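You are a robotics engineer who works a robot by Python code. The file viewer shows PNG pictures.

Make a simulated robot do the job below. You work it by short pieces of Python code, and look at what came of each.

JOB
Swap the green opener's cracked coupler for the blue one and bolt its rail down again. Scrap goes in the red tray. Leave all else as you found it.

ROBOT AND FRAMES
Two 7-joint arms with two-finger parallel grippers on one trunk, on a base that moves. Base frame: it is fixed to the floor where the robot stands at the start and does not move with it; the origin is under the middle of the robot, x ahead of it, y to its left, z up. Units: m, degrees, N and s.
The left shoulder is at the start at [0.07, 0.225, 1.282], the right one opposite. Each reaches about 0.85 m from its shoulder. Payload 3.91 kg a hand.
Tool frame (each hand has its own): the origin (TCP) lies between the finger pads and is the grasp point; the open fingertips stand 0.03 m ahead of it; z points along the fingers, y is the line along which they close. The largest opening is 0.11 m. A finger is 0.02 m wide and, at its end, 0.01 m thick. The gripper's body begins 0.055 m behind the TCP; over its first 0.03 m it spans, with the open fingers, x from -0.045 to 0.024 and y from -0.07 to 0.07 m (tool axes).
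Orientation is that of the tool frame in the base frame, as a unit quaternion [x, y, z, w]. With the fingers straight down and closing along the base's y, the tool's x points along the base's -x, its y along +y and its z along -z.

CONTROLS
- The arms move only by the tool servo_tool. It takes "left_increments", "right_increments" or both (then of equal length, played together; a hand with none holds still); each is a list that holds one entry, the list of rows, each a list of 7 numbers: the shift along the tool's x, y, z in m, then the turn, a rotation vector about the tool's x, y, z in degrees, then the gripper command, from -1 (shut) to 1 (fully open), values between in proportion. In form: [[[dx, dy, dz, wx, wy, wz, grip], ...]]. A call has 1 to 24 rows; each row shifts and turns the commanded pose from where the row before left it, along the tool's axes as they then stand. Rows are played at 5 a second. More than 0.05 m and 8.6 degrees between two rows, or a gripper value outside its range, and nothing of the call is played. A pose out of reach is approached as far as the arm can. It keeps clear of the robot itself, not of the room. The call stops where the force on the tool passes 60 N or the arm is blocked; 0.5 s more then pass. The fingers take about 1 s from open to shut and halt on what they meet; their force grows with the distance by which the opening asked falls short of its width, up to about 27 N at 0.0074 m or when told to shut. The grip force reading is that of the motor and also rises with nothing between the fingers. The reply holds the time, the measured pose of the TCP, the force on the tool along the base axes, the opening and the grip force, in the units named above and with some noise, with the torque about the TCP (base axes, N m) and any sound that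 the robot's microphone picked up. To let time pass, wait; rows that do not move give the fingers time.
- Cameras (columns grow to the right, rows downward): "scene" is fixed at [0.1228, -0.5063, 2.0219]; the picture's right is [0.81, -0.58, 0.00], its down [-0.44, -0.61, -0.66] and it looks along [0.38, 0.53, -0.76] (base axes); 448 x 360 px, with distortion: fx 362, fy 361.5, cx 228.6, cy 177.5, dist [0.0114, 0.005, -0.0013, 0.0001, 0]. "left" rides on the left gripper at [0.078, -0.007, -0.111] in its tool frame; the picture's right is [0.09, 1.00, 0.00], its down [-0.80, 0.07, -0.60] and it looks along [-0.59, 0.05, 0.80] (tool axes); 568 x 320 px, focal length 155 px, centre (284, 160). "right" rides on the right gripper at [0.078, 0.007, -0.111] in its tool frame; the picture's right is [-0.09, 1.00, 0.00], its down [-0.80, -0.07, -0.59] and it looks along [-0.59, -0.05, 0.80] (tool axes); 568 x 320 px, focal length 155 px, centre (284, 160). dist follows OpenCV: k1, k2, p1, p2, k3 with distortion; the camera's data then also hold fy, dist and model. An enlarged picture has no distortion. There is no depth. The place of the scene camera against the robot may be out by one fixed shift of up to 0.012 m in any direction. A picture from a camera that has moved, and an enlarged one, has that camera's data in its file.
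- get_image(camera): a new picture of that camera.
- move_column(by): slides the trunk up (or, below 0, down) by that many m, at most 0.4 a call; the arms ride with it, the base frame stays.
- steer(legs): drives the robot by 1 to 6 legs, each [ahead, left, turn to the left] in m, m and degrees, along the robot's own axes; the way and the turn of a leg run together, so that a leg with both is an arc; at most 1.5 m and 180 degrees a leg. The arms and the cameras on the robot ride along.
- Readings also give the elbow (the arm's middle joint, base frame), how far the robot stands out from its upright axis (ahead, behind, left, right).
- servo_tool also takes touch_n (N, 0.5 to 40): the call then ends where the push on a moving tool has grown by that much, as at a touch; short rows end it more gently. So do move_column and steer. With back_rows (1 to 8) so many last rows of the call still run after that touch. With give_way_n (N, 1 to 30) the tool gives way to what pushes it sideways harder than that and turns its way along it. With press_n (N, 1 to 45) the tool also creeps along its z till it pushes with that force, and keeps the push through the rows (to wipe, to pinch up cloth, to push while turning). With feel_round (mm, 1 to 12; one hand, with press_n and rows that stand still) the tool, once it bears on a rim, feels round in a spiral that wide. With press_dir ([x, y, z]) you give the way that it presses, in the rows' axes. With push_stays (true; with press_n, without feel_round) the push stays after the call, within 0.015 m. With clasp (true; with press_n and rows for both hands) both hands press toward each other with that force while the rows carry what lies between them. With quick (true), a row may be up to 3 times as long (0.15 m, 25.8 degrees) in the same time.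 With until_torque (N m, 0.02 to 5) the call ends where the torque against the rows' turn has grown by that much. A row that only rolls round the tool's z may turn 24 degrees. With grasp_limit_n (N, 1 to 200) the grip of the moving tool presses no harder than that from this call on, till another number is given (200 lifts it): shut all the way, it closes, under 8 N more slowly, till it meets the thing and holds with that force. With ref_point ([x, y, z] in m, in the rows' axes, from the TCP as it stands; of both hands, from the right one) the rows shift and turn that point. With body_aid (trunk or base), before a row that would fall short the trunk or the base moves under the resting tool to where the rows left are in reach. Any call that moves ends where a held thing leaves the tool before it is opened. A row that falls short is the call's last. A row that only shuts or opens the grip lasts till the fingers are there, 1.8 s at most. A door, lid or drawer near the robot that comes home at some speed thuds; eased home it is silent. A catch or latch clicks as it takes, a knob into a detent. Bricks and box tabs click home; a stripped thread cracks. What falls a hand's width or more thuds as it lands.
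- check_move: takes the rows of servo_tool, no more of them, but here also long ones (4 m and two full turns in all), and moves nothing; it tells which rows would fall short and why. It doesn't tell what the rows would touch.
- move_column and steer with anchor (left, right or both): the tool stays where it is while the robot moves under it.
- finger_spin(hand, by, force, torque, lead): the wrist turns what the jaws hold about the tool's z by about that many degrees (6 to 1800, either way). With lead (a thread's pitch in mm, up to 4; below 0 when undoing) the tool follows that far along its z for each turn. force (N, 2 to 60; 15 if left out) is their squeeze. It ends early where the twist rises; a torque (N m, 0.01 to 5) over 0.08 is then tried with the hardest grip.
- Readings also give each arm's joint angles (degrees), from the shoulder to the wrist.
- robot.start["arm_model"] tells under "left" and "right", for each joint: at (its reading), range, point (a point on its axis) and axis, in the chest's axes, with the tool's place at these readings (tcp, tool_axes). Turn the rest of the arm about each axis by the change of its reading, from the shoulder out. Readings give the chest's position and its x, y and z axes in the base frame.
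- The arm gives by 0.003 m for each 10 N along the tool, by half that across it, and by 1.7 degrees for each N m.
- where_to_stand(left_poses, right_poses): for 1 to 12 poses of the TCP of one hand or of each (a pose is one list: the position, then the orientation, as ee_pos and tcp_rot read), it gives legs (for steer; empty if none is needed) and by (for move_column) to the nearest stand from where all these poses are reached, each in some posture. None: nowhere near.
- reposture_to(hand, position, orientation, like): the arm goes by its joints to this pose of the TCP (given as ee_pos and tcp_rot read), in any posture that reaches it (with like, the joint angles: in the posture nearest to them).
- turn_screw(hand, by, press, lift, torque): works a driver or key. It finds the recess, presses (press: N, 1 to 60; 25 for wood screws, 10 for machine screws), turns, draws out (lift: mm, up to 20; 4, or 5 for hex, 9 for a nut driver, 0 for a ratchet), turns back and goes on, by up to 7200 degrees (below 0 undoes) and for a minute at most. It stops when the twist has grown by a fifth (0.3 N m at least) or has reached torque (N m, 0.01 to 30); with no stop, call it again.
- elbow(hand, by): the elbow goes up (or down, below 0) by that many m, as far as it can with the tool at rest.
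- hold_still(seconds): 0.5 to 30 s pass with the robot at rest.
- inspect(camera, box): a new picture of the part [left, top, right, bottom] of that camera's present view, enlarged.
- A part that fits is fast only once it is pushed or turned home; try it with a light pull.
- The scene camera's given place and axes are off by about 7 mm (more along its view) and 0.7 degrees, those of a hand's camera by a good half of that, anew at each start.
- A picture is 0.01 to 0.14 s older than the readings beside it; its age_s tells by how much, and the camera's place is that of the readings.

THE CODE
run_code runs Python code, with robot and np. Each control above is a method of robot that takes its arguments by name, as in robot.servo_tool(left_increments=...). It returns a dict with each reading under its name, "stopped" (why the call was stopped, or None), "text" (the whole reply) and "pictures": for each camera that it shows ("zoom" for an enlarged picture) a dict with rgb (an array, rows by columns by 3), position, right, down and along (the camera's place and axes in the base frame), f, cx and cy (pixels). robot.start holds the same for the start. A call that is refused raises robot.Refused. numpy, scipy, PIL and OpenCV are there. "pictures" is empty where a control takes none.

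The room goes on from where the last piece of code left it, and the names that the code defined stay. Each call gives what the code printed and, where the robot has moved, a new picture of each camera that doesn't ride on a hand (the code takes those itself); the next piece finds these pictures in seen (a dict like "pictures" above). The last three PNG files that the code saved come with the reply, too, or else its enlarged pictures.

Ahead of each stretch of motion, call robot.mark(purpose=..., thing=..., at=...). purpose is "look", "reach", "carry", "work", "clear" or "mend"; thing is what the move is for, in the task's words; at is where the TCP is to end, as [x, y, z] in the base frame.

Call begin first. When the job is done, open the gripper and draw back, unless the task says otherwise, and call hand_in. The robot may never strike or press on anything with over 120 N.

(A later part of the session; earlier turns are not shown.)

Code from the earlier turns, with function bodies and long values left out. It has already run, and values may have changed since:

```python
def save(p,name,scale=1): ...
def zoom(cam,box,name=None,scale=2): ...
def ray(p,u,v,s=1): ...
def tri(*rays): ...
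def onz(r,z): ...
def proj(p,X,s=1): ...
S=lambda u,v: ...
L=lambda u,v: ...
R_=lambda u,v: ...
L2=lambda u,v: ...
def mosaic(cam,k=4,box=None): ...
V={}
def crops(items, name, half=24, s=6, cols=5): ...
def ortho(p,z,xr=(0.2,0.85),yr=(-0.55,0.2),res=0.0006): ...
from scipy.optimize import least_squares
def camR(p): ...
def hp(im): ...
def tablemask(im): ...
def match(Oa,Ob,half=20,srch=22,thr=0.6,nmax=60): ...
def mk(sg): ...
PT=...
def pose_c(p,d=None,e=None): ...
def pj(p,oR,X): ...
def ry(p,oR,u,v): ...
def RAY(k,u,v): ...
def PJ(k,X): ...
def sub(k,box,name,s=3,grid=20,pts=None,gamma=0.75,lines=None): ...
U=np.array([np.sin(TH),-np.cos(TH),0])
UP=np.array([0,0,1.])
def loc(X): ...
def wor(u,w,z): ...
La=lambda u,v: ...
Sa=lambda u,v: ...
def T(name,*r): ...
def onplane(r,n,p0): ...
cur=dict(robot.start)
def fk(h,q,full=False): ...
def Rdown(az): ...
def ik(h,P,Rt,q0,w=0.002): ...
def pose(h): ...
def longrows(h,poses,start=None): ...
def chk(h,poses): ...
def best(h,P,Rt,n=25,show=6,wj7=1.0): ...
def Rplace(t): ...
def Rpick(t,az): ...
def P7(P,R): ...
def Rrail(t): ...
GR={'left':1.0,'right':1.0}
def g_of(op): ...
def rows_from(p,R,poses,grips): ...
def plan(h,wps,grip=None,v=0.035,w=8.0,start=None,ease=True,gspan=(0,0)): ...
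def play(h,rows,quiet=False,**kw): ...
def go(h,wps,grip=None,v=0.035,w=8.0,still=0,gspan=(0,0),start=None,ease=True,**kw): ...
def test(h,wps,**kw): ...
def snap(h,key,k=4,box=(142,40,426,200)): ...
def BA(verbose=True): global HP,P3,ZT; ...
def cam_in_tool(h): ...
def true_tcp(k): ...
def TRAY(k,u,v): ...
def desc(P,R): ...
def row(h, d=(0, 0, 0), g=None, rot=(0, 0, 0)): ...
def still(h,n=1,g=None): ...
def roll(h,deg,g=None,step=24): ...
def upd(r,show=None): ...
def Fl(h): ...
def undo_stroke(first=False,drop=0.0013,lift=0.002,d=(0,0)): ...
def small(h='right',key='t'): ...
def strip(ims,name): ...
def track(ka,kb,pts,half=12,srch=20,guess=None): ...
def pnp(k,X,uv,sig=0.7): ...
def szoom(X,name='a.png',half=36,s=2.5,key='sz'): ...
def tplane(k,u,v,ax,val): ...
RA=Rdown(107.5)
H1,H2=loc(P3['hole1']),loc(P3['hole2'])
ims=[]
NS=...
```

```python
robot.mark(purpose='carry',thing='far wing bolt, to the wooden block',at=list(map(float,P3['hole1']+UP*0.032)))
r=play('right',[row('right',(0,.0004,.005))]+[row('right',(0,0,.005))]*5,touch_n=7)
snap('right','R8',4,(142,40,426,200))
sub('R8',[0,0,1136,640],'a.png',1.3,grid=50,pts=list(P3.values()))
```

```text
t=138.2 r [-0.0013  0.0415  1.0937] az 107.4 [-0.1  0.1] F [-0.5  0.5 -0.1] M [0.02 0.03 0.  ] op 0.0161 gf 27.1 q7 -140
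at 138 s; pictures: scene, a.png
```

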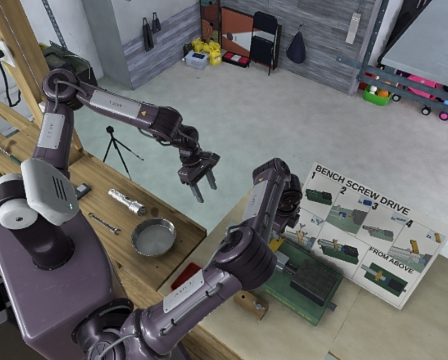

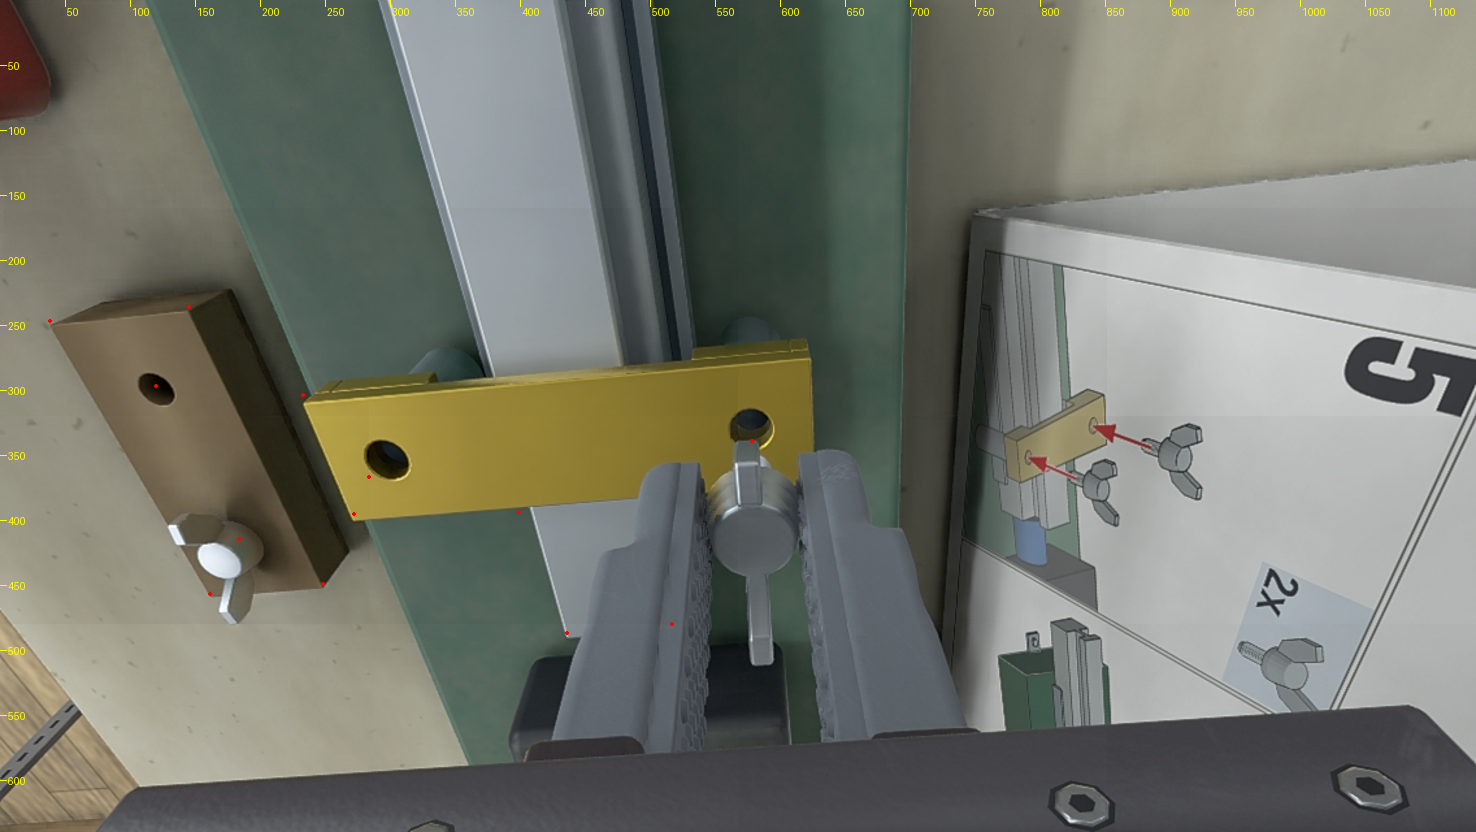

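```python
pnp('R8',[P3[n] for n in ('hole1','blkA','blkD','blkC','railMn')],np.array([(156,389),(52,326),(189.5,310),(324,587),(567,637.5)])/1.3)
print('strap holes',[loc(onz(RAY('R8',q[0]/1.3,q[1]/1.3),1.0248)) for q in [(387.5,460),(751,428.5)]])
print('hub',tplane('R8',755/1.3,539.5/1.3,2,0.0195),tplane('R8',752/1.3,452/1.3,0,0.0035))
go('right',[(wor(0.001,-.06,1.09),RA),(wor(0.002,-.132,1.068),RA),(wor(H1[0],H1[1],1.03),RA),(wor(H1[0],H1[1],1.008),RA)],v=0.035,start=true_tcp('R8'))
snap('right','R9',4,(142,40,426,200))
sub('R9',[300,100,900,640],'a.png',1.8,grid=50,pts=list(P3.values()))
```

```text
R8 res 1.6 true loc [-0.0008  0.0421  1.0943] az 107.24 z(uw) [ 0.07 -0.04] | read loc [-0.0013  0.0415  1.0937] az 107.41 z(uw) [-0.07  0.09]
strap holes [array([ 0.0007, -0.0424,  1.0248]), array([0.001 , 0.0419, 1.0248])]
hub [-0.0011  0.      0.0195] [0.0035 0.0002 0.0456]
t=141.0 r [ 0.0041 -0.1465  1.0072] az 108.0 [-0.   0.3] F [-0.5  0.1  0.1] M [-0.05  0.01  0.01] op 0.0161 gf 27.1 q7 -124
at 141 s; pictures: scene, a.png
```

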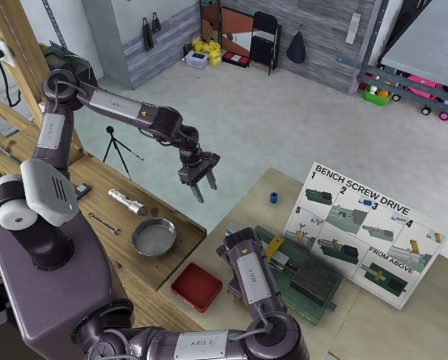

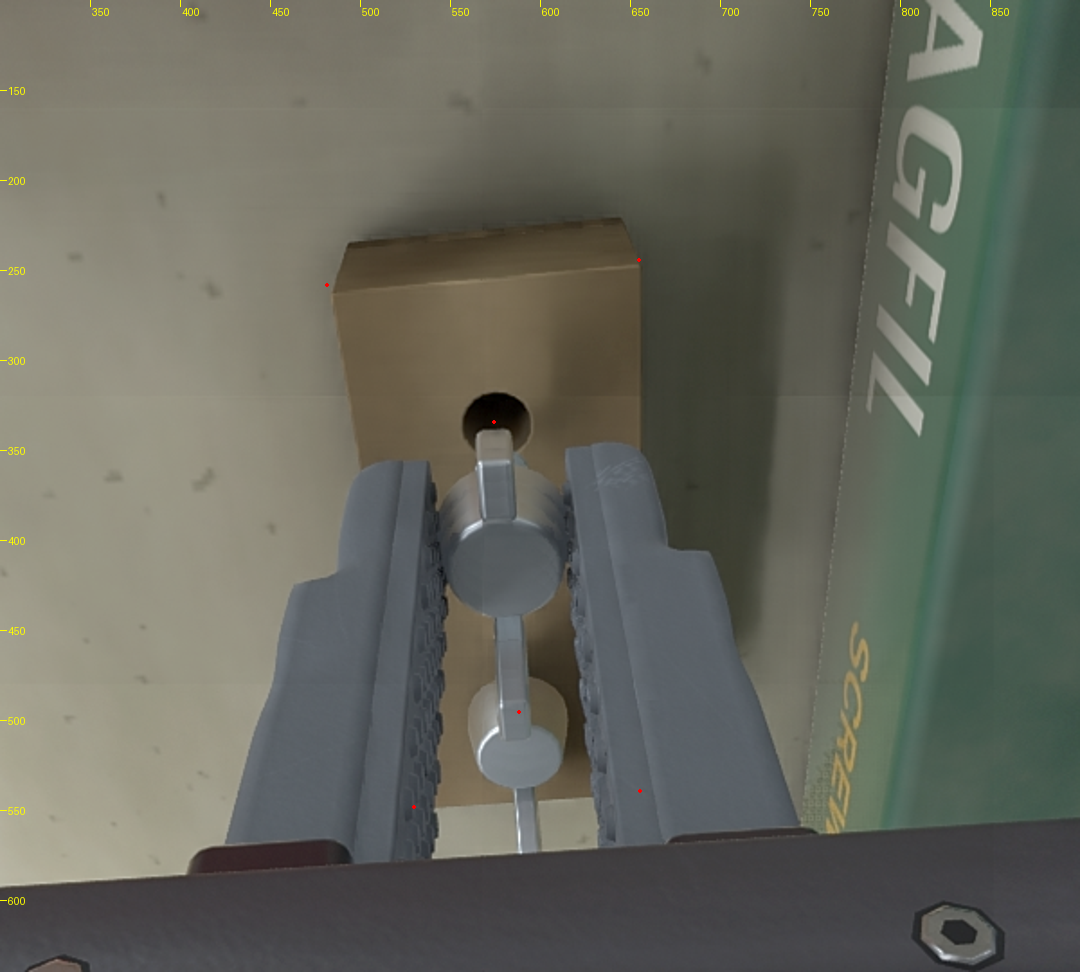

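```python
pnp('R9',[P3[n] for n in ('hole1','blkA','blkD')],np.array([(497,425),(333.5,293.5),(638.5,265)])/1.8+(300,100))
P,R=true_tcp('R9');tip=loc(P+R@np.array([-0.0010,0,0.048]));print(tip);d=H1-tip;print(d)
if np.abs(d[:2]).max()<0.004:
    r=play('right',[row('right',(d[0],d[1],-.004))]+[row('right',(0,0,-.005))]*3+[row('right',(0,0,-.004)),row('right',(0,0,-.002)),row('right',(0,0,-.001)),row('right',(0,0,-(P[2]-0.026-0.9806)))],touch_n=4)
sub(small(),[140,0,440,320],'a.png',2)
```

```text
R9 res 1.3 true loc [ 0.0033 -0.1449  1.0076] az 107.77 z(uw) [0.2  0.26] | read loc [ 0.0041 -0.1465  1.0072] az 107.98 z(uw) [-0.04  0.25]
[ 0.0044 -0.1447  0.9596]
[-0.0022 -0.0005 -0.0101]
t=143.1 r [ 0.0011 -0.1462  0.9811] az 108.0 [-0.   0.3] F [-0.9  0.2  1.1] M [ 0.    0.01 -0.01] op 0.0161 gf 26.7 q7 -124
  STOP: stopped in row 8 (right hand): the force on the tool changed by as much as was asked; the commanded pose now lies on the row's line, as far along as the tool got {'stopped in row 8 (right hand)': "the force on the tool changed by as much as was asked; the commanded pose now lies on the row's line, as far along as the tool got"}
at 143 s; pictures: scene, a.png
```

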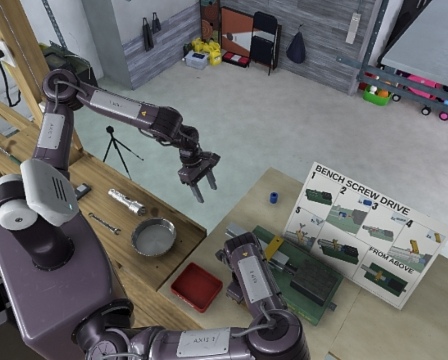

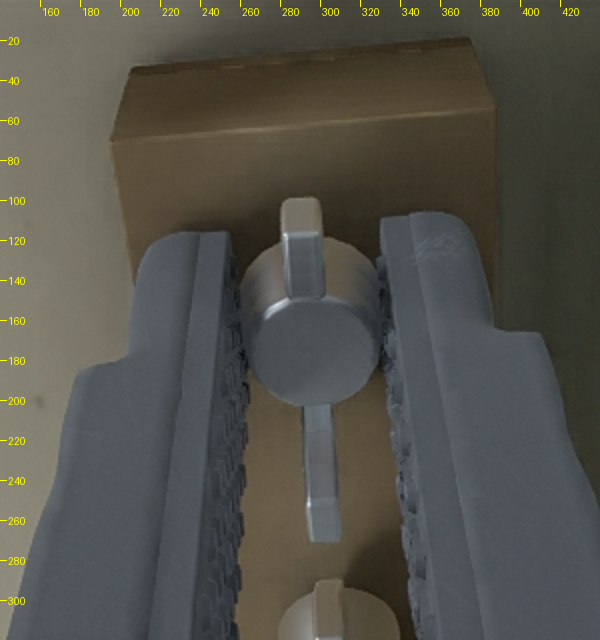

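```python
robot.mark(purpose='clear',thing='far wing bolt',at=list(map(float,wor(H1[0],H1[1],1.02))))
play('right',still('right',1,g_of(0.05)),quiet=True)
RS=Rdown(17.5)
SG=(0.0008,-0.031,1.043)
robot.mark(purpose='reach',thing='yellow strap over the rail',at=list(map(float,wor(*SG))))
wps=[(wor(H1[0],H1[1],1.025),Rdown(97)),(wor(.001,-.11,1.08),Rdown(66)),(wor(.001,-.04,1.083),Rdown(27)),(wor(SG[0],SG[1],1.064),RS),(wor(*SG),RS)]
test('right',wps,w=8.5,v=0.025)
go('right',wps,w=8.5,v=0.025)
snap('right','R10',4,(100,0,468,200))
sub('R10',[0,0,1472,800],'a.png',1,grid=50,pts=list(P3.values()))
```

```text
14 every row is in reach
t=147.7 r [ 0.002  -0.0326  1.0426] az 17.6 [0. 0.] F [ 0.1 -0.9  0.3] M [-0.02  0.03 -0.02] op 0.0501 gf 0.1 q7 -44
at 148 s; pictures: scene, a.png
```

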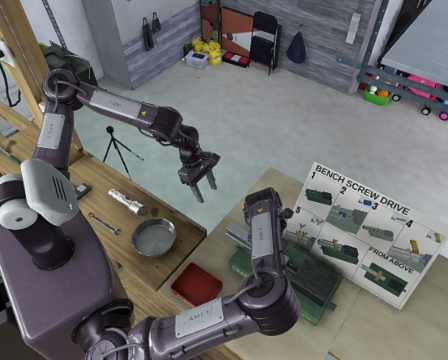

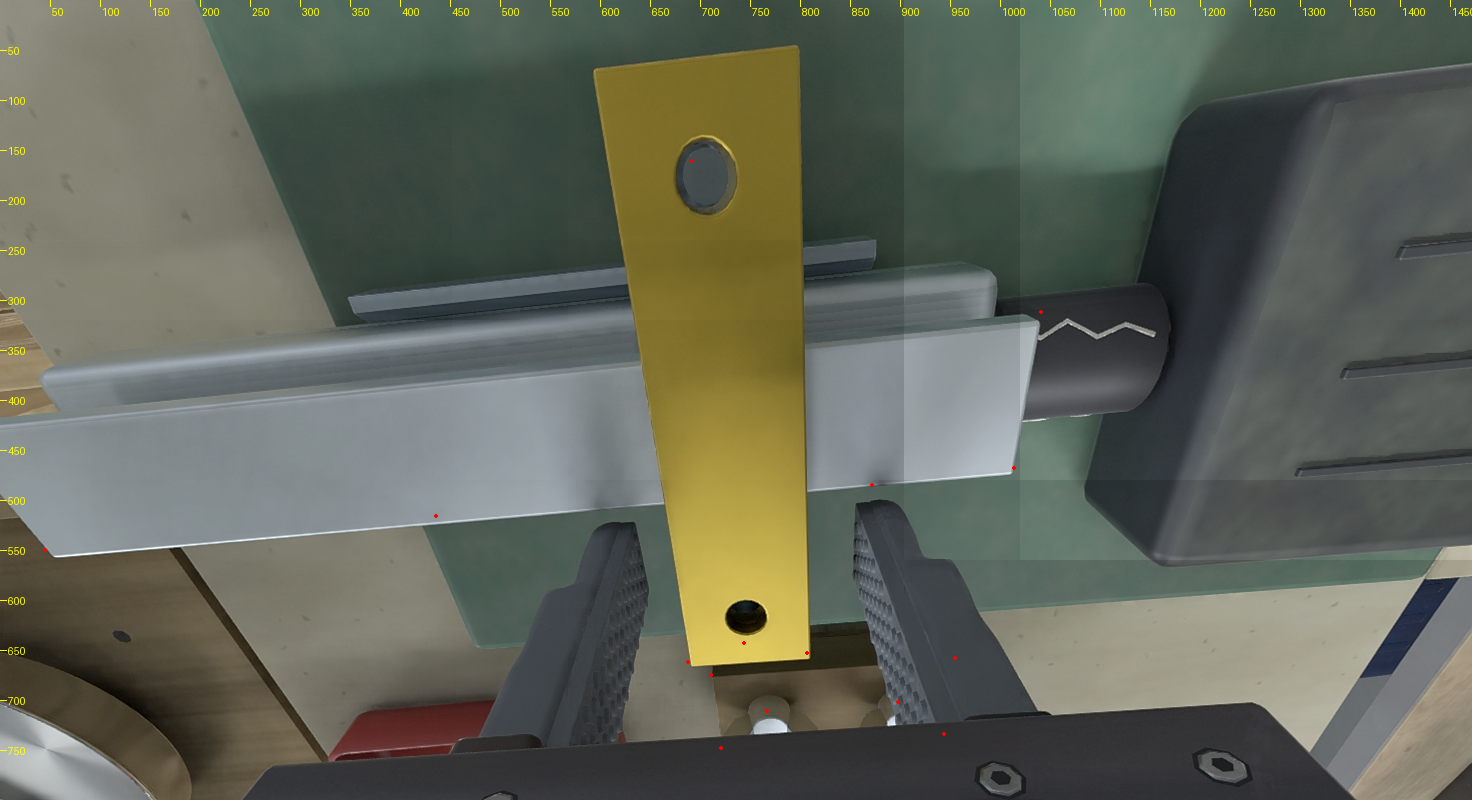

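```python
pnp('R10',[P3[n] for n in ('railMn','railMf','railEn','blkD')],[(1012,472.5),(1039.5,321.5),(54,556),(712.5,677)])
sc=[(594,69),(799,45),(809.5,658.5),(691,666),(706.5,175),(746,617.5)]
print([loc(onz(RAY('R10',*q),1.0248)) for q in sc])
sub('R10',[820,200,1472,600],'a.png',2.2,grid=50)
sub('R10',[320,100,820,360],'b.png',2.6,grid=50)
V['S1']=mosaic('scene',6,[270,240,345,300]);sub('S0',[660,530,900,740],'c.png',4,grid=20)
```

```text
R10 res 1.3 true loc [ 0.0017 -0.0301  1.0439] az 17.54 z(uw) [ 0.02 -0.13] | read loc [ 0.002  -0.0326  1.0426] az 17.61 z(uw) [0. 0.]
[array([-0.0139,  0.0557,  1.0248]), array([0.0158, 0.0556, 1.0248]), array([ 0.015 , -0.0564,  1.0248]), array([-0.0149, -0.0561,  1.0248]), array([0.0009, 0.042 , 1.0248]), array([ 0.0002, -0.0426,  1.0248])]
at 148 s; pictures: a.png, b.png, c.png
```

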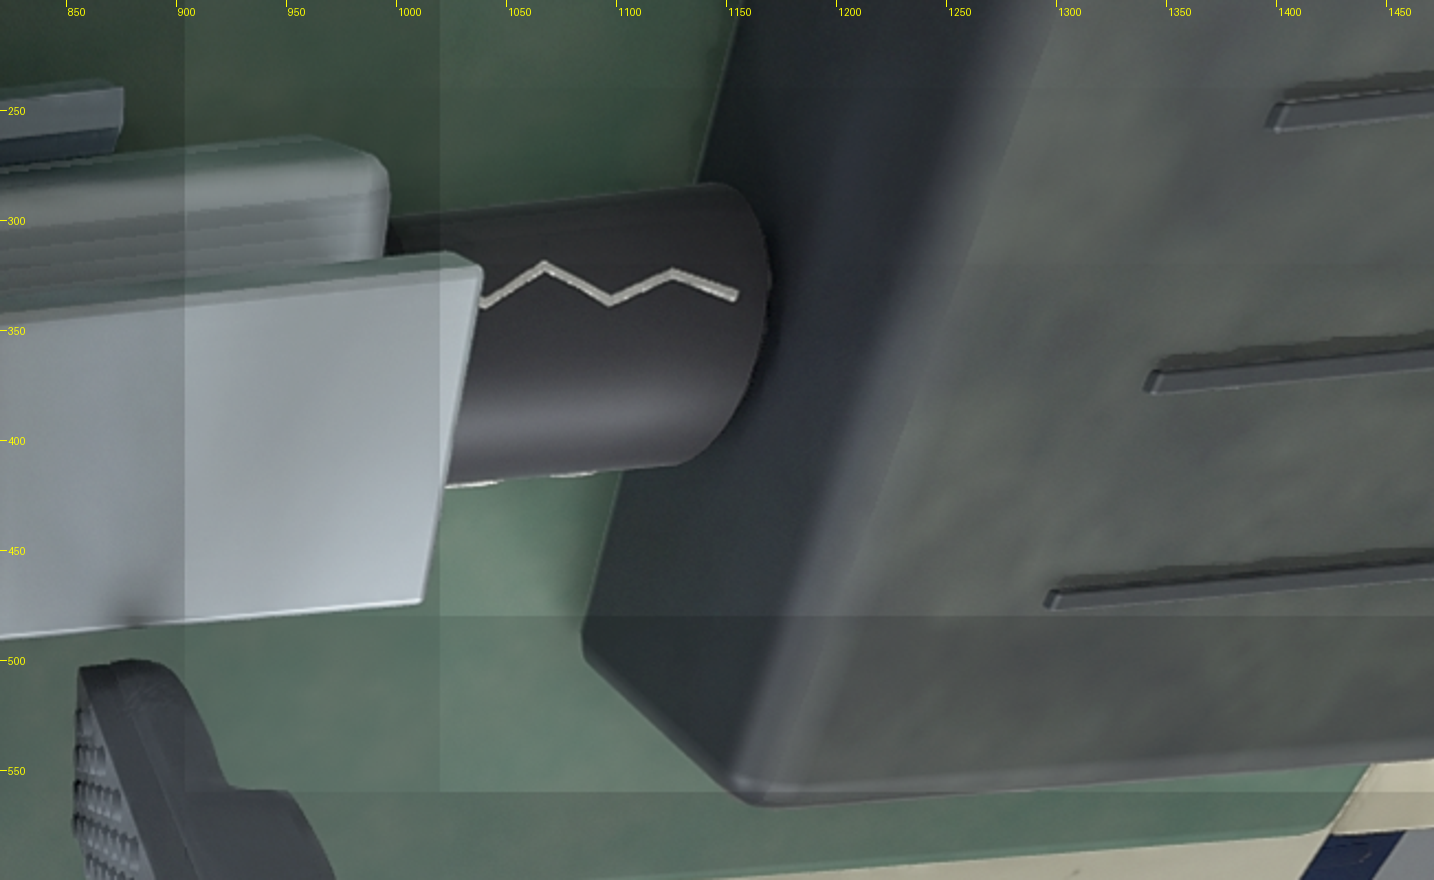

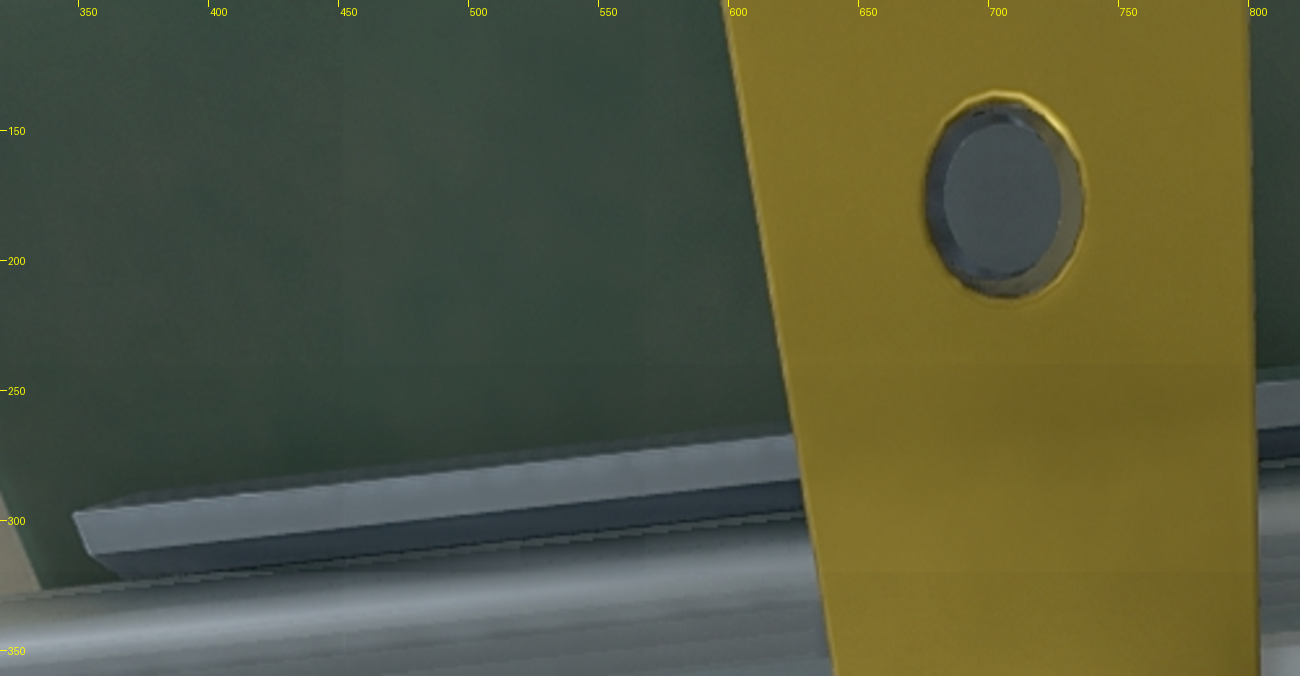

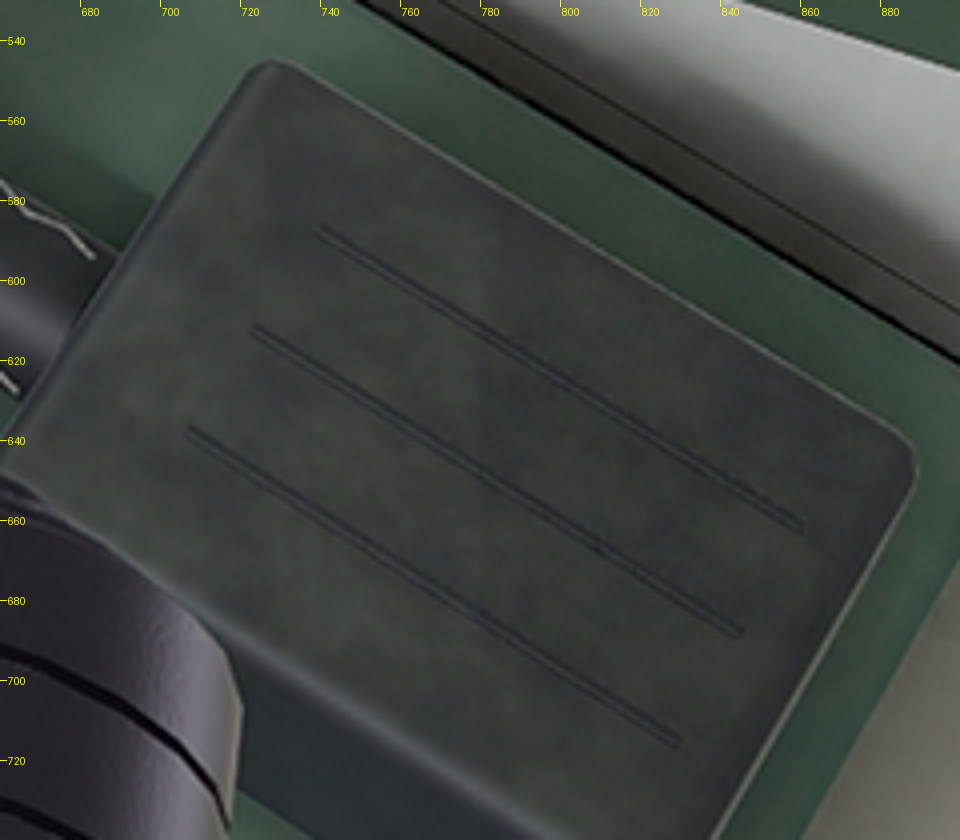

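```python
Ra=lambda u,v:RAY('R10',820+u/2.2,200+v/2.2)
Sc=lambda u,v:RAY('S0',660+u/4,530+v/4)
R1a=lambda u,v:RAY('R1',440+u/2.5,20+v/2.5)
FX={}
FX['ribF']=T('ribF',Ra(1282,118),Sc(318,229));FX['ribM']=T('ribM',Ra(1157,383),Sc(253,328));FX['ribN']=T('ribN',Ra(1057,601),Sc(188,429))
FX['gF+o']=T('guideF+ outer',Ra(124,87),RAY('R7',808/1.3,235/1.3));FX['gF+i']=T('guideF+ inner',Ra(124,127),RAY('R7',828/1.3,234/1.3))
FX['gF-o']=T('guideF- outer',RAY('R10',320+73/2.6,100+513/2.6),RAY('R7',823/1.3,684/1.3))
T('crack',Ra(737,296),R1a(287,133))
sil=[Ra(420,214),Ra(690,184),Ra(520,479),Ra(660,466),R1a(243,135),R1a(305,425),R1a(462,105),R1a(507,405)]
def f(x): return [abs((o-wor(0,x[0],x[1]))@np.cross(d,U))/np.linalg.norm(np.cross(d,U))-x[2] for o,d in sil]
s=least_squares(f,[0,.987,.014]);print('axis w,z,r',s.x,np.array(s.fun)*1000)
print('motor foot',[loc(onz(Ra(*q),.9735)) for q in[(735,20),(697,170),(620,480),(590,600)]])
r=play('right',[row('right',(-.0013,0,-.0005),g=g_of(0.036))]+still('right',1,-1))
snap('right','R11',4,(220,0,340,180))
robot.mark(purpose='carry',thing='yellow strap, held aside',at=list(map(float,wor(.22,-.06,1.075))))
r=play('right',[row('right',(0,0,.005))]*5,touch_n=10)
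snap('right','R12',4,(220,0,340,180))
strip([sub(k,[0,0,480,720],None,1.2,grid=50) for k in('R11','R12')],'a.png')
```

```text
ribF [ 0.6164 -0.2279  1.0194] loc [0.1202 0.0201 1.0194] [0.1, 0.1]
ribM [ 0.5974 -0.2338  1.0193] loc [0.1202 0.0001 1.0193] [0.1, 0.1]
ribN [ 0.5784 -0.2399  1.0195] loc [ 0.1203 -0.0198  1.0195] [0.1, 0.1]
guideF+ outer [ 0.5981 -0.1442  0.9857] loc [0.0349 0.0278 0.9857] [0.0, 0.0]
guideF+ inner [ 0.5946 -0.1453  0.9865] loc [0.0349 0.0241 0.9865] [0.3, 0.3]
guideF- outer [ 0.5624 -0.0303  0.9867] loc [-0.0844  0.028   0.9867] [0.4, 0.4]
crack [ 0.5948 -0.2061  0.9997] loc [0.093  0.006  0.9997] [0.1, 0.1]
axis w,z,r [0.0002 0.9876 0.0136] [-0.0072  0.2523  0.1317  0.0873 -0.1864 -0.0657 -0.0801 -0.1319]
motor foot [array([0.1003, 0.0269, 0.9735]), array([0.1003, 0.0133, 0.9735]), array([ 0.1006, -0.0205,  0.9735]), array([ 0.1007, -0.0361,  0.9735])]
t=148.6 r [-0.0003 -0.0307  1.0428] az 17.1 [ 0.1 -0. ] F [-0.7 -0.5 -0.2] M [-0.02  0.07  0.01] op 0.0296 gf 26.5 q7 -44
t=150.0 r [ 0.0018 -0.0311  1.0678] az 17.1 [ 0.1 -0. ] F [-1.   0.3 -2.1] M [-0.04  0.   -0.01] op 0.0296 gf 26.9 q7 -45
at 150 s; pictures: scene, a.png
```

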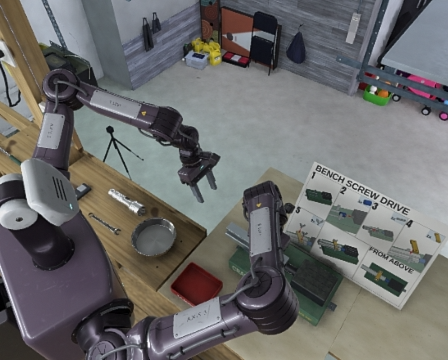

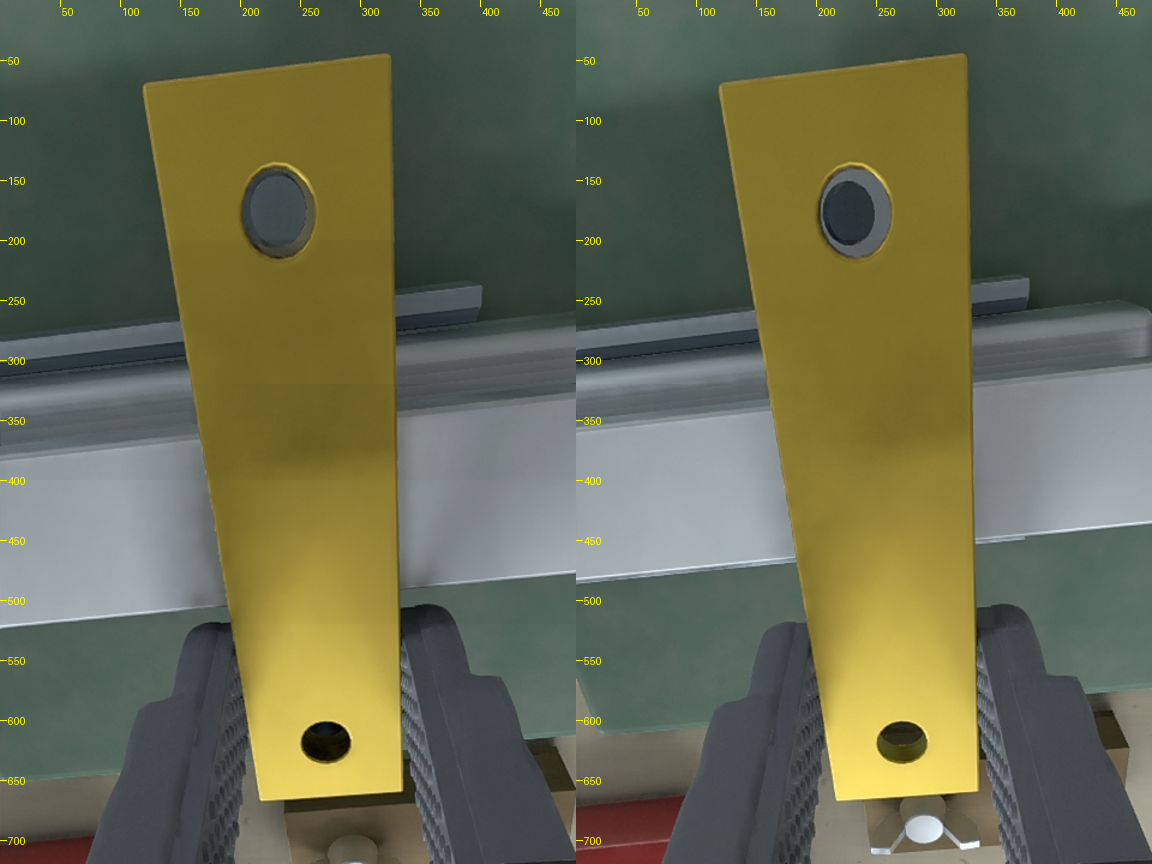

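```python
def go2(lw,rw,lg=None,rg=None,lk={},rk={}):
    a=plan('left',lw,lg,**lk);b=plan('right',rw,rg,**rk);n=max(len(a),len(b))
    a+=[[0,0,0,0,0,0,a[-1][6]]]*(n-len(a));b+=[[0,0,0,0,0,0,b[-1][6]]]*(n-len(b))
    assert n<=24,n
    c=robot.check_move(left_increments=[a],right_increments=[b])['text'];print(n,c)
    assert 'every row' in c
    r=upd(robot.servo_tool(left_increments=[a],right_increments=[b]),['left','right']);GR['left']=a[-1][6];GR['right']=b[-1][6];return r
RR=Rrail(20)
RG=wor(-.055,0,1.016)-0.018*RR[:,2]
robot.mark(purpose='reach',thing='rail',at=list(map(float,RG)))
Rs_=pose('right')[1]
go2([(RG+UP*0.045-U*0.03,RR),(RG,RR)],[(wor(.04,-.031,1.075),Rs_),(wor(.235,-.031,1.075),Rs_)],lk=dict(v=0.028),rk=dict(v=0.032))
snap('left','L1',4,(100,0,468,200))
sub('L1',[0,0,1472,800],'a.png',1,grid=50,pts=list(P3.values())+list(FX.values()))
```

```text
11 every row is in reach
t=153.3 l [-0.0604  0.0013  1.0333] az -72.6 [19.9 -0.1] F [ 0.2  0.4 -0.6] M [-0.   -0.04  0.02] op 0.0552 gf 0.1 q7 -79
t=153.3 r [ 0.2341 -0.0301  1.0741] az 17.1 [ 0.1 -0.1] F [-0.   0.2 -2.1] M [-0.04 -0.06  0.01] op 0.0296 gf 26.5 q7 -80
at 153 s; pictures: scene, a.png
```

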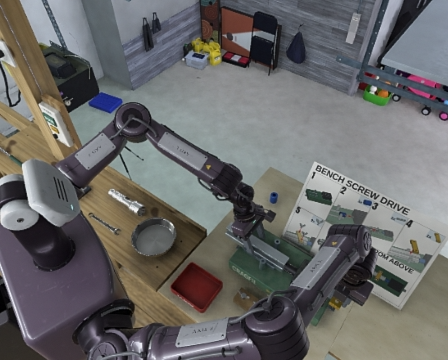

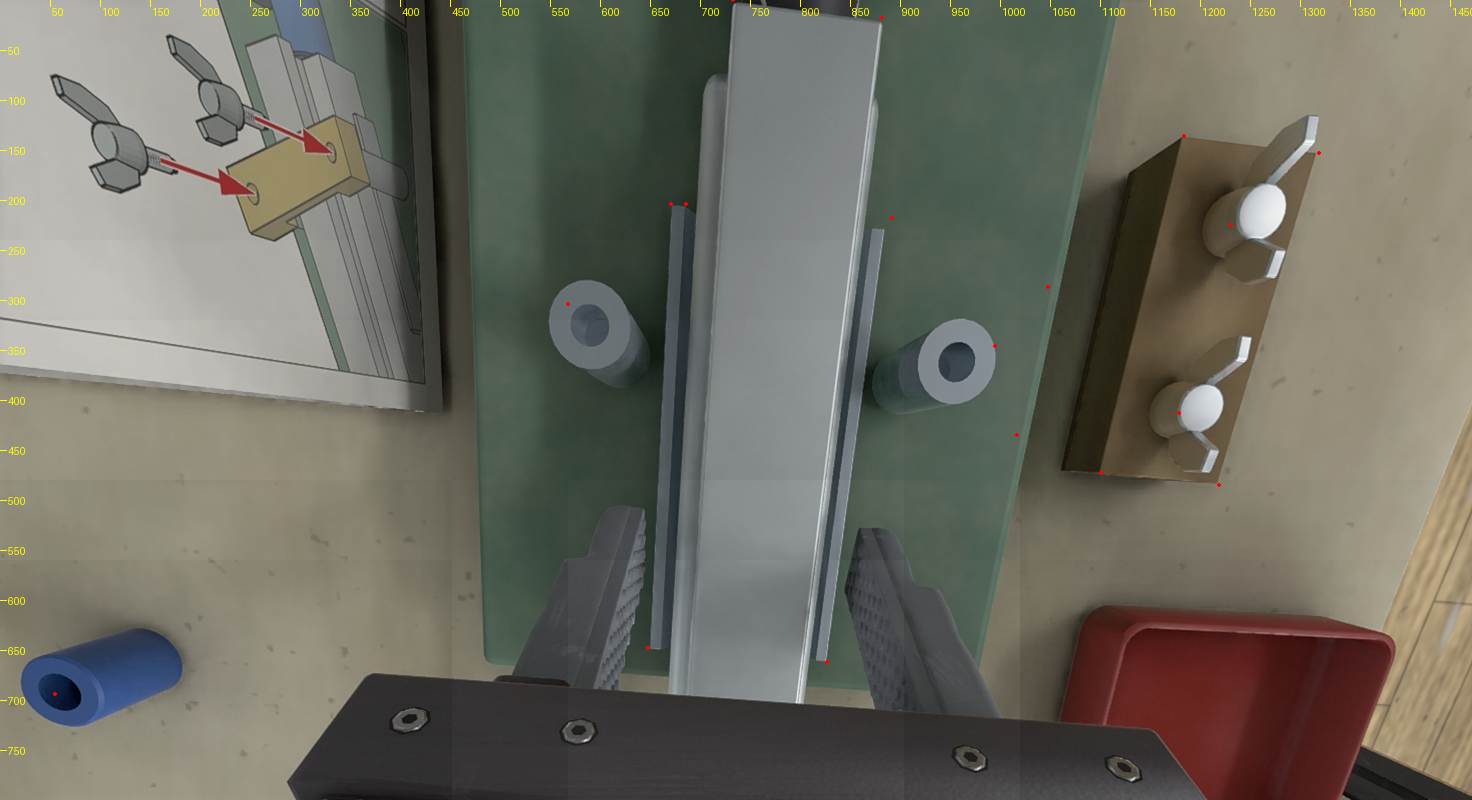

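```python
snap('right','R13',4,(20,10,304,170))
szoom(wor(0.02,0,1.0),'b.png',key='S2')
sub('R13',[0,0,1136,640],'a.png',1.3,grid=50,pts=list(P3.values())+list(FX.values()))
addL={'blkA':(1218,483.3),'blkD':(1099.5,472.5),'blkC':(1183,137.5),'railMn':(882.5,21),'railMf':(733,2.5),'bluetop':(59.5,691.5),'gF+o':(672.5,205.5),'gF-o':(650.5,648.5),'guideN+':(884,229.5),'guideN-':(826.5,660.5),'postF':(589.5,325),'postN':(957,361.5)}
crops([('L1',*v) for v in addL.values()],'c.png',half=24,s=5,cols=6)
```

```text
at 153 s; pictures: b.png, a.png, c.png
```

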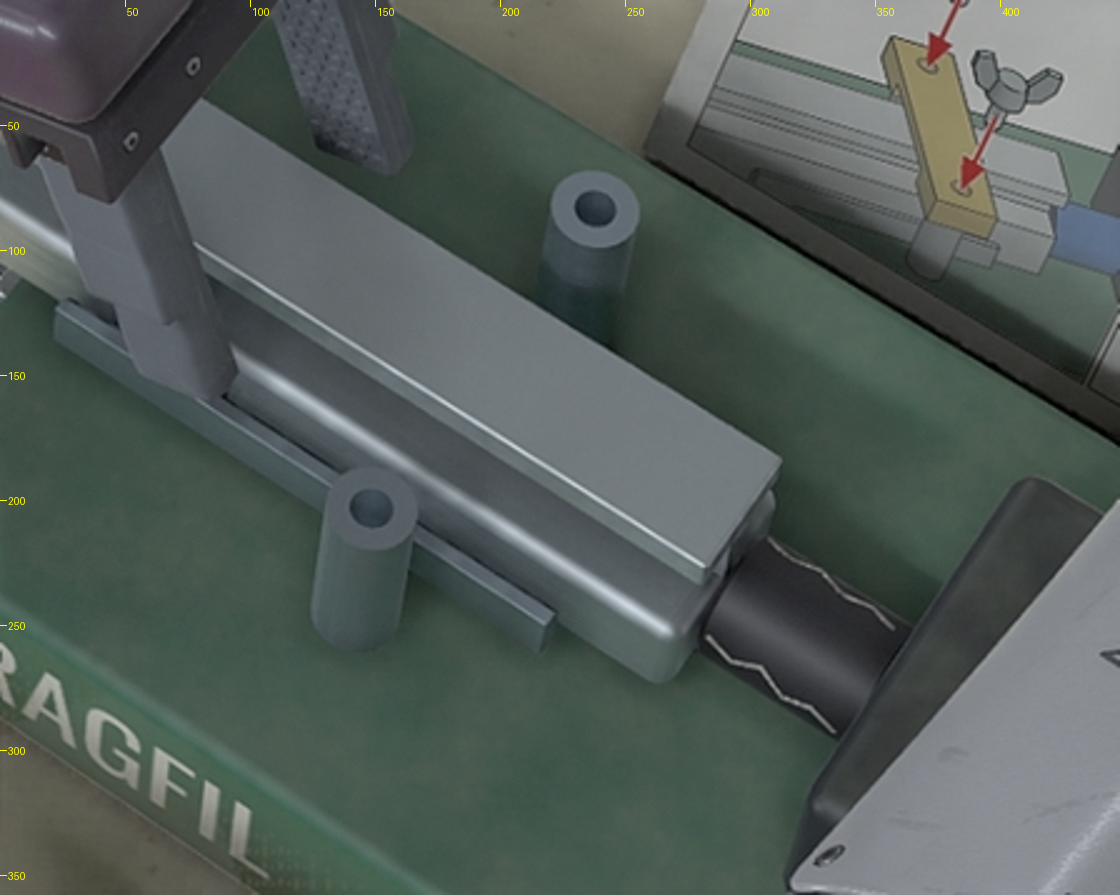

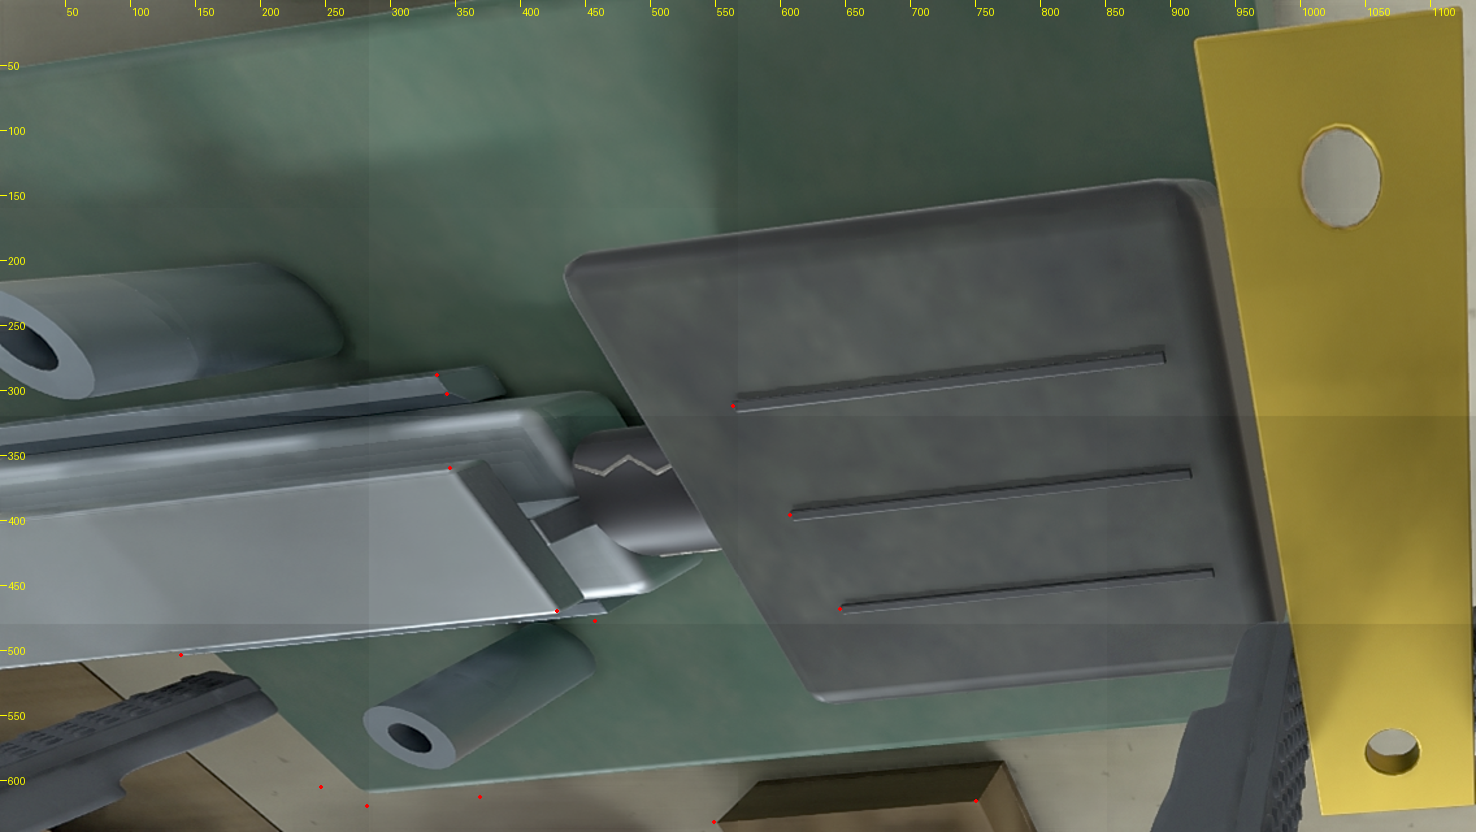

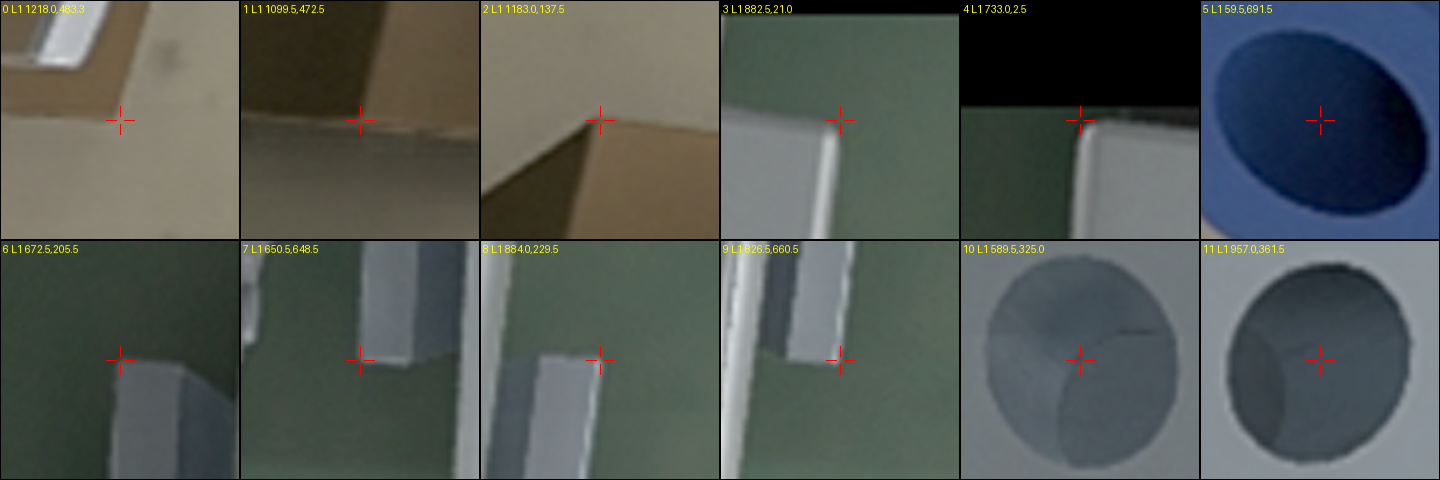

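```python
addL={'blkA':(1217.4,483.3),'blkD':(1099.5,472.3),'blkC':(1182,137),'railMn':(882,21.7),'railMf':(733.5,3),'bluetop':(59.8,692),'gF+o':(672,205.2),'gF-o':(650.3,648.5),'guideN+':(884.3,229),'guideN-':(826.2,661),'postF':(590,325.5),'postN':(956.7,362)}
PT['guideN+']=[('R2',222.5,120.5),('S2',545/2.5,623/2.5)]
PT['gF+o']=[('R10',820+124/2.2,200+87/2.2),('R7',808/1.3,235/1.3),('R13',438/1.3,377/1.3)]
PT['gF-o']=[('R10',320+73/2.6,100+513/2.6),('R7',823/1.3,684/1.3)]
PT['postF']=[('S2',595.5/2.5,209/2.5)];PT['postN']=[('S2',371.5/2.5,508.5/2.5),('R13',409.5/1.3,738/1.3)]
for n,v in addL.items(): PT[n].append(('L1',*v))
for n,a,b,c in (('ribF',(1282,118),(318,229),(736,406)),('ribM',(1157,383),(253,328),(792,515.5)),('ribN',(1057,601),(188,429),(841.5,609.5))):
    PT[n]=[('R10',820+a[0]/2.2,200+a[1]/2.2),('S0',660+b[0]/4,530+b[1]/4),('R13',c[0]/1.3,c[1]/1.3)]
for n,q in zip(('railMn','railMf','railEn','blkD'),[(1012,472.5),(1039.5,321.5),(54,556),(712.5,677)]): PT[n].append(('R10',*q))
for n,q in zip(('boltF','railMn','railMf','blkD','bluetop'),np.array([(755,515.5),(1101.5,73),(901,94),(1372,370.5),(243,761)])/1.3): PT[n].append(('R7',*q))
for n,q in zip(('railMn','railMf','blkD'),np.array([(558,611.5),(452,469),(717,822)])/1.3): PT[n].append(('R13',*q))
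BA()
print(desc(*true_tcp('L1')))
```

```text
left [-3.3  2.7 -6.4] [-0.21  0.02 -0.35] sd [0.2 0.3 0.3]
right [-2.5  0.9 10.9] [-0.12 -0.16  0.15] sd [0.1 0.2 0.3]
scene [-2.2 -7.6 12.9] [-0.39  0.16  0.03] sd [1.4 1.2 2. ]
L0 [-0.52  0.    0.05] [ 0.08 -0.05  0.04]
R0 [-0.51  0.28 -0.8 ] [0.01 0.04 0.04]
R1 [0.93 0.08 0.41] [0.02 0.03 0.04]
R2 [-0.57 -0.91 -0.87] [-0.09 -0.04  0.07]
R7 [-0.46 -0.48  0.37] [ 0.02 -0.05  0.  ]
R10 [1.22 0.8  0.4 ] [-0.05 -0.06 -0.05]
L1 [-0.05 -0.03  0.76] [ 0.06  0.   -0.01]
R13 [-0.16  0.06 -0.24] [ 0.01  0.04 -0.06]
table 0.9233347572428771
hole1 [ 0.0024 -0.1454  0.9492] [0.1, 0.2, 0.2]
hole2 [ 0.0584 -0.1453  0.9491] [0.3, 0.0, 0.2]
blkA [-0.0196 -0.1671  0.9486] [0.8, 0.4, 0.7, 0.3]
blkB [ 0.0801 -0.167   0.9489] [0.3, 0.2, 0.2]
blkC [ 0.0801 -0.1233  0.9487] [0.5, 0.4, 0.2, 0.2]
blkD [-0.0194 -0.1235  0.9487] [0.8, 0.7, 0.5, 0.3, 0.4, 0.1, 0.9, 0.4]
railEn [-0.1596 -0.015   1.0185] [0.4, 0.2, 0.6, 0.1]
railEf [-0.1597  0.0138  1.019 ] [0.7, 0.9, 0.5]
railMn [ 0.0597 -0.0147  1.0185] [0.3, 0.1, 0.8, 0.4, 0.7, 0.8, 0.6, 0.3]
boltN [ 0.0003 -0.0422  1.037 ] [0.8, 0.3, 0.5, 0.5]
boltF [-0.      0.0417  1.0365] [0.4, 0.2, 0.7, 0.7]
tabcorner [ 0.2796 -0.2794  0.9228] [0.4, 0.4]
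sheetBR [0.4    0.1113 0.9293] [0.5, 0.4]
bluetop [-0.1264  0.2363  0.9591] [0.2, 0.3, 0.2, 0.3]
railMf [0.0596 0.0147 1.0184] [0.1, 0.2, 0.3, 0.4, 0.2, 0.2]
strapN+ [ 0.0148 -0.0559  1.0247] [0.2, 0.3, 0.2]
strapN- [-0.0149 -0.0561  1.0244] [0.8, 0.4, 0.4]
guideN+ [ 0.0347 -0.0278  0.9862] [0.1, 0.3, 0.1]
guideN- [-0.0847 -0.0283  0.9858] [0.5, 0.5, 0.9, 0.2]
gF+o [0.0349 0.0276 0.9856] [0.2, 0.3, 0.3, 0.4]
gF-o [-0.0851  0.0274  0.9854] [0.4, 1.2, 0.3]
postF [-0.0002  0.0417  1.0168] [0.1, 0.0]
postN [-0.     -0.0422  1.0171] [0.2, 0.1, 0.1]
ribF [0.1205 0.02   1.0189] [0.3, 0.4, 0.4]
ribM [0.1203 0.     1.0191] [0.1, 0.2, 0.1]
ribN [ 0.1204 -0.02    1.0192] [0.2, 0.0, 0.2]
loc [-0.0594  0.0008  1.0332] az -72.46 z(uw) [19.9  -0.05]
at 153 s; pictures: none, as the robot has not moved
```

```python
r=play('left',[row('left',(0,-.001,0),g=g_of(0.036))]+still('left',1,-1))
RAIL0=pose('left')
robot.mark(purpose='work',thing='rail',at=list(map(float,RAIL0[0]-0.038*U)))
r=play('left',[row('left',(-.003,0,0))]+[row('left',(-.005,0,0))]*7,touch_n=35)
snap('right','R14',4,(20,50,162,150));sub('R14',[0,0,568,400],'a.png',2,grid=50)
szoom(wor(0.02,0,1.0),'b.png',key='S3')
```

```text
t=154.2 l [-0.0601 -0.001   1.0322] az -72.5 [19.9 -0.1] F [1.3 0.6 0.3] M [-0.1   0.22  0.  ] op 0.0298 gf 27.1 q7 -79
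t=156.2 l [-0.0969 -0.0006  1.0327] az -72.6 [19.9 -0.1] F [ 1.2 -1.   0.3] M [ 0.07 -0.02 -0.04] op 0.0298 gf 27.1 q7 -80
at 156 s; pictures: scene, a.png, b.png
```

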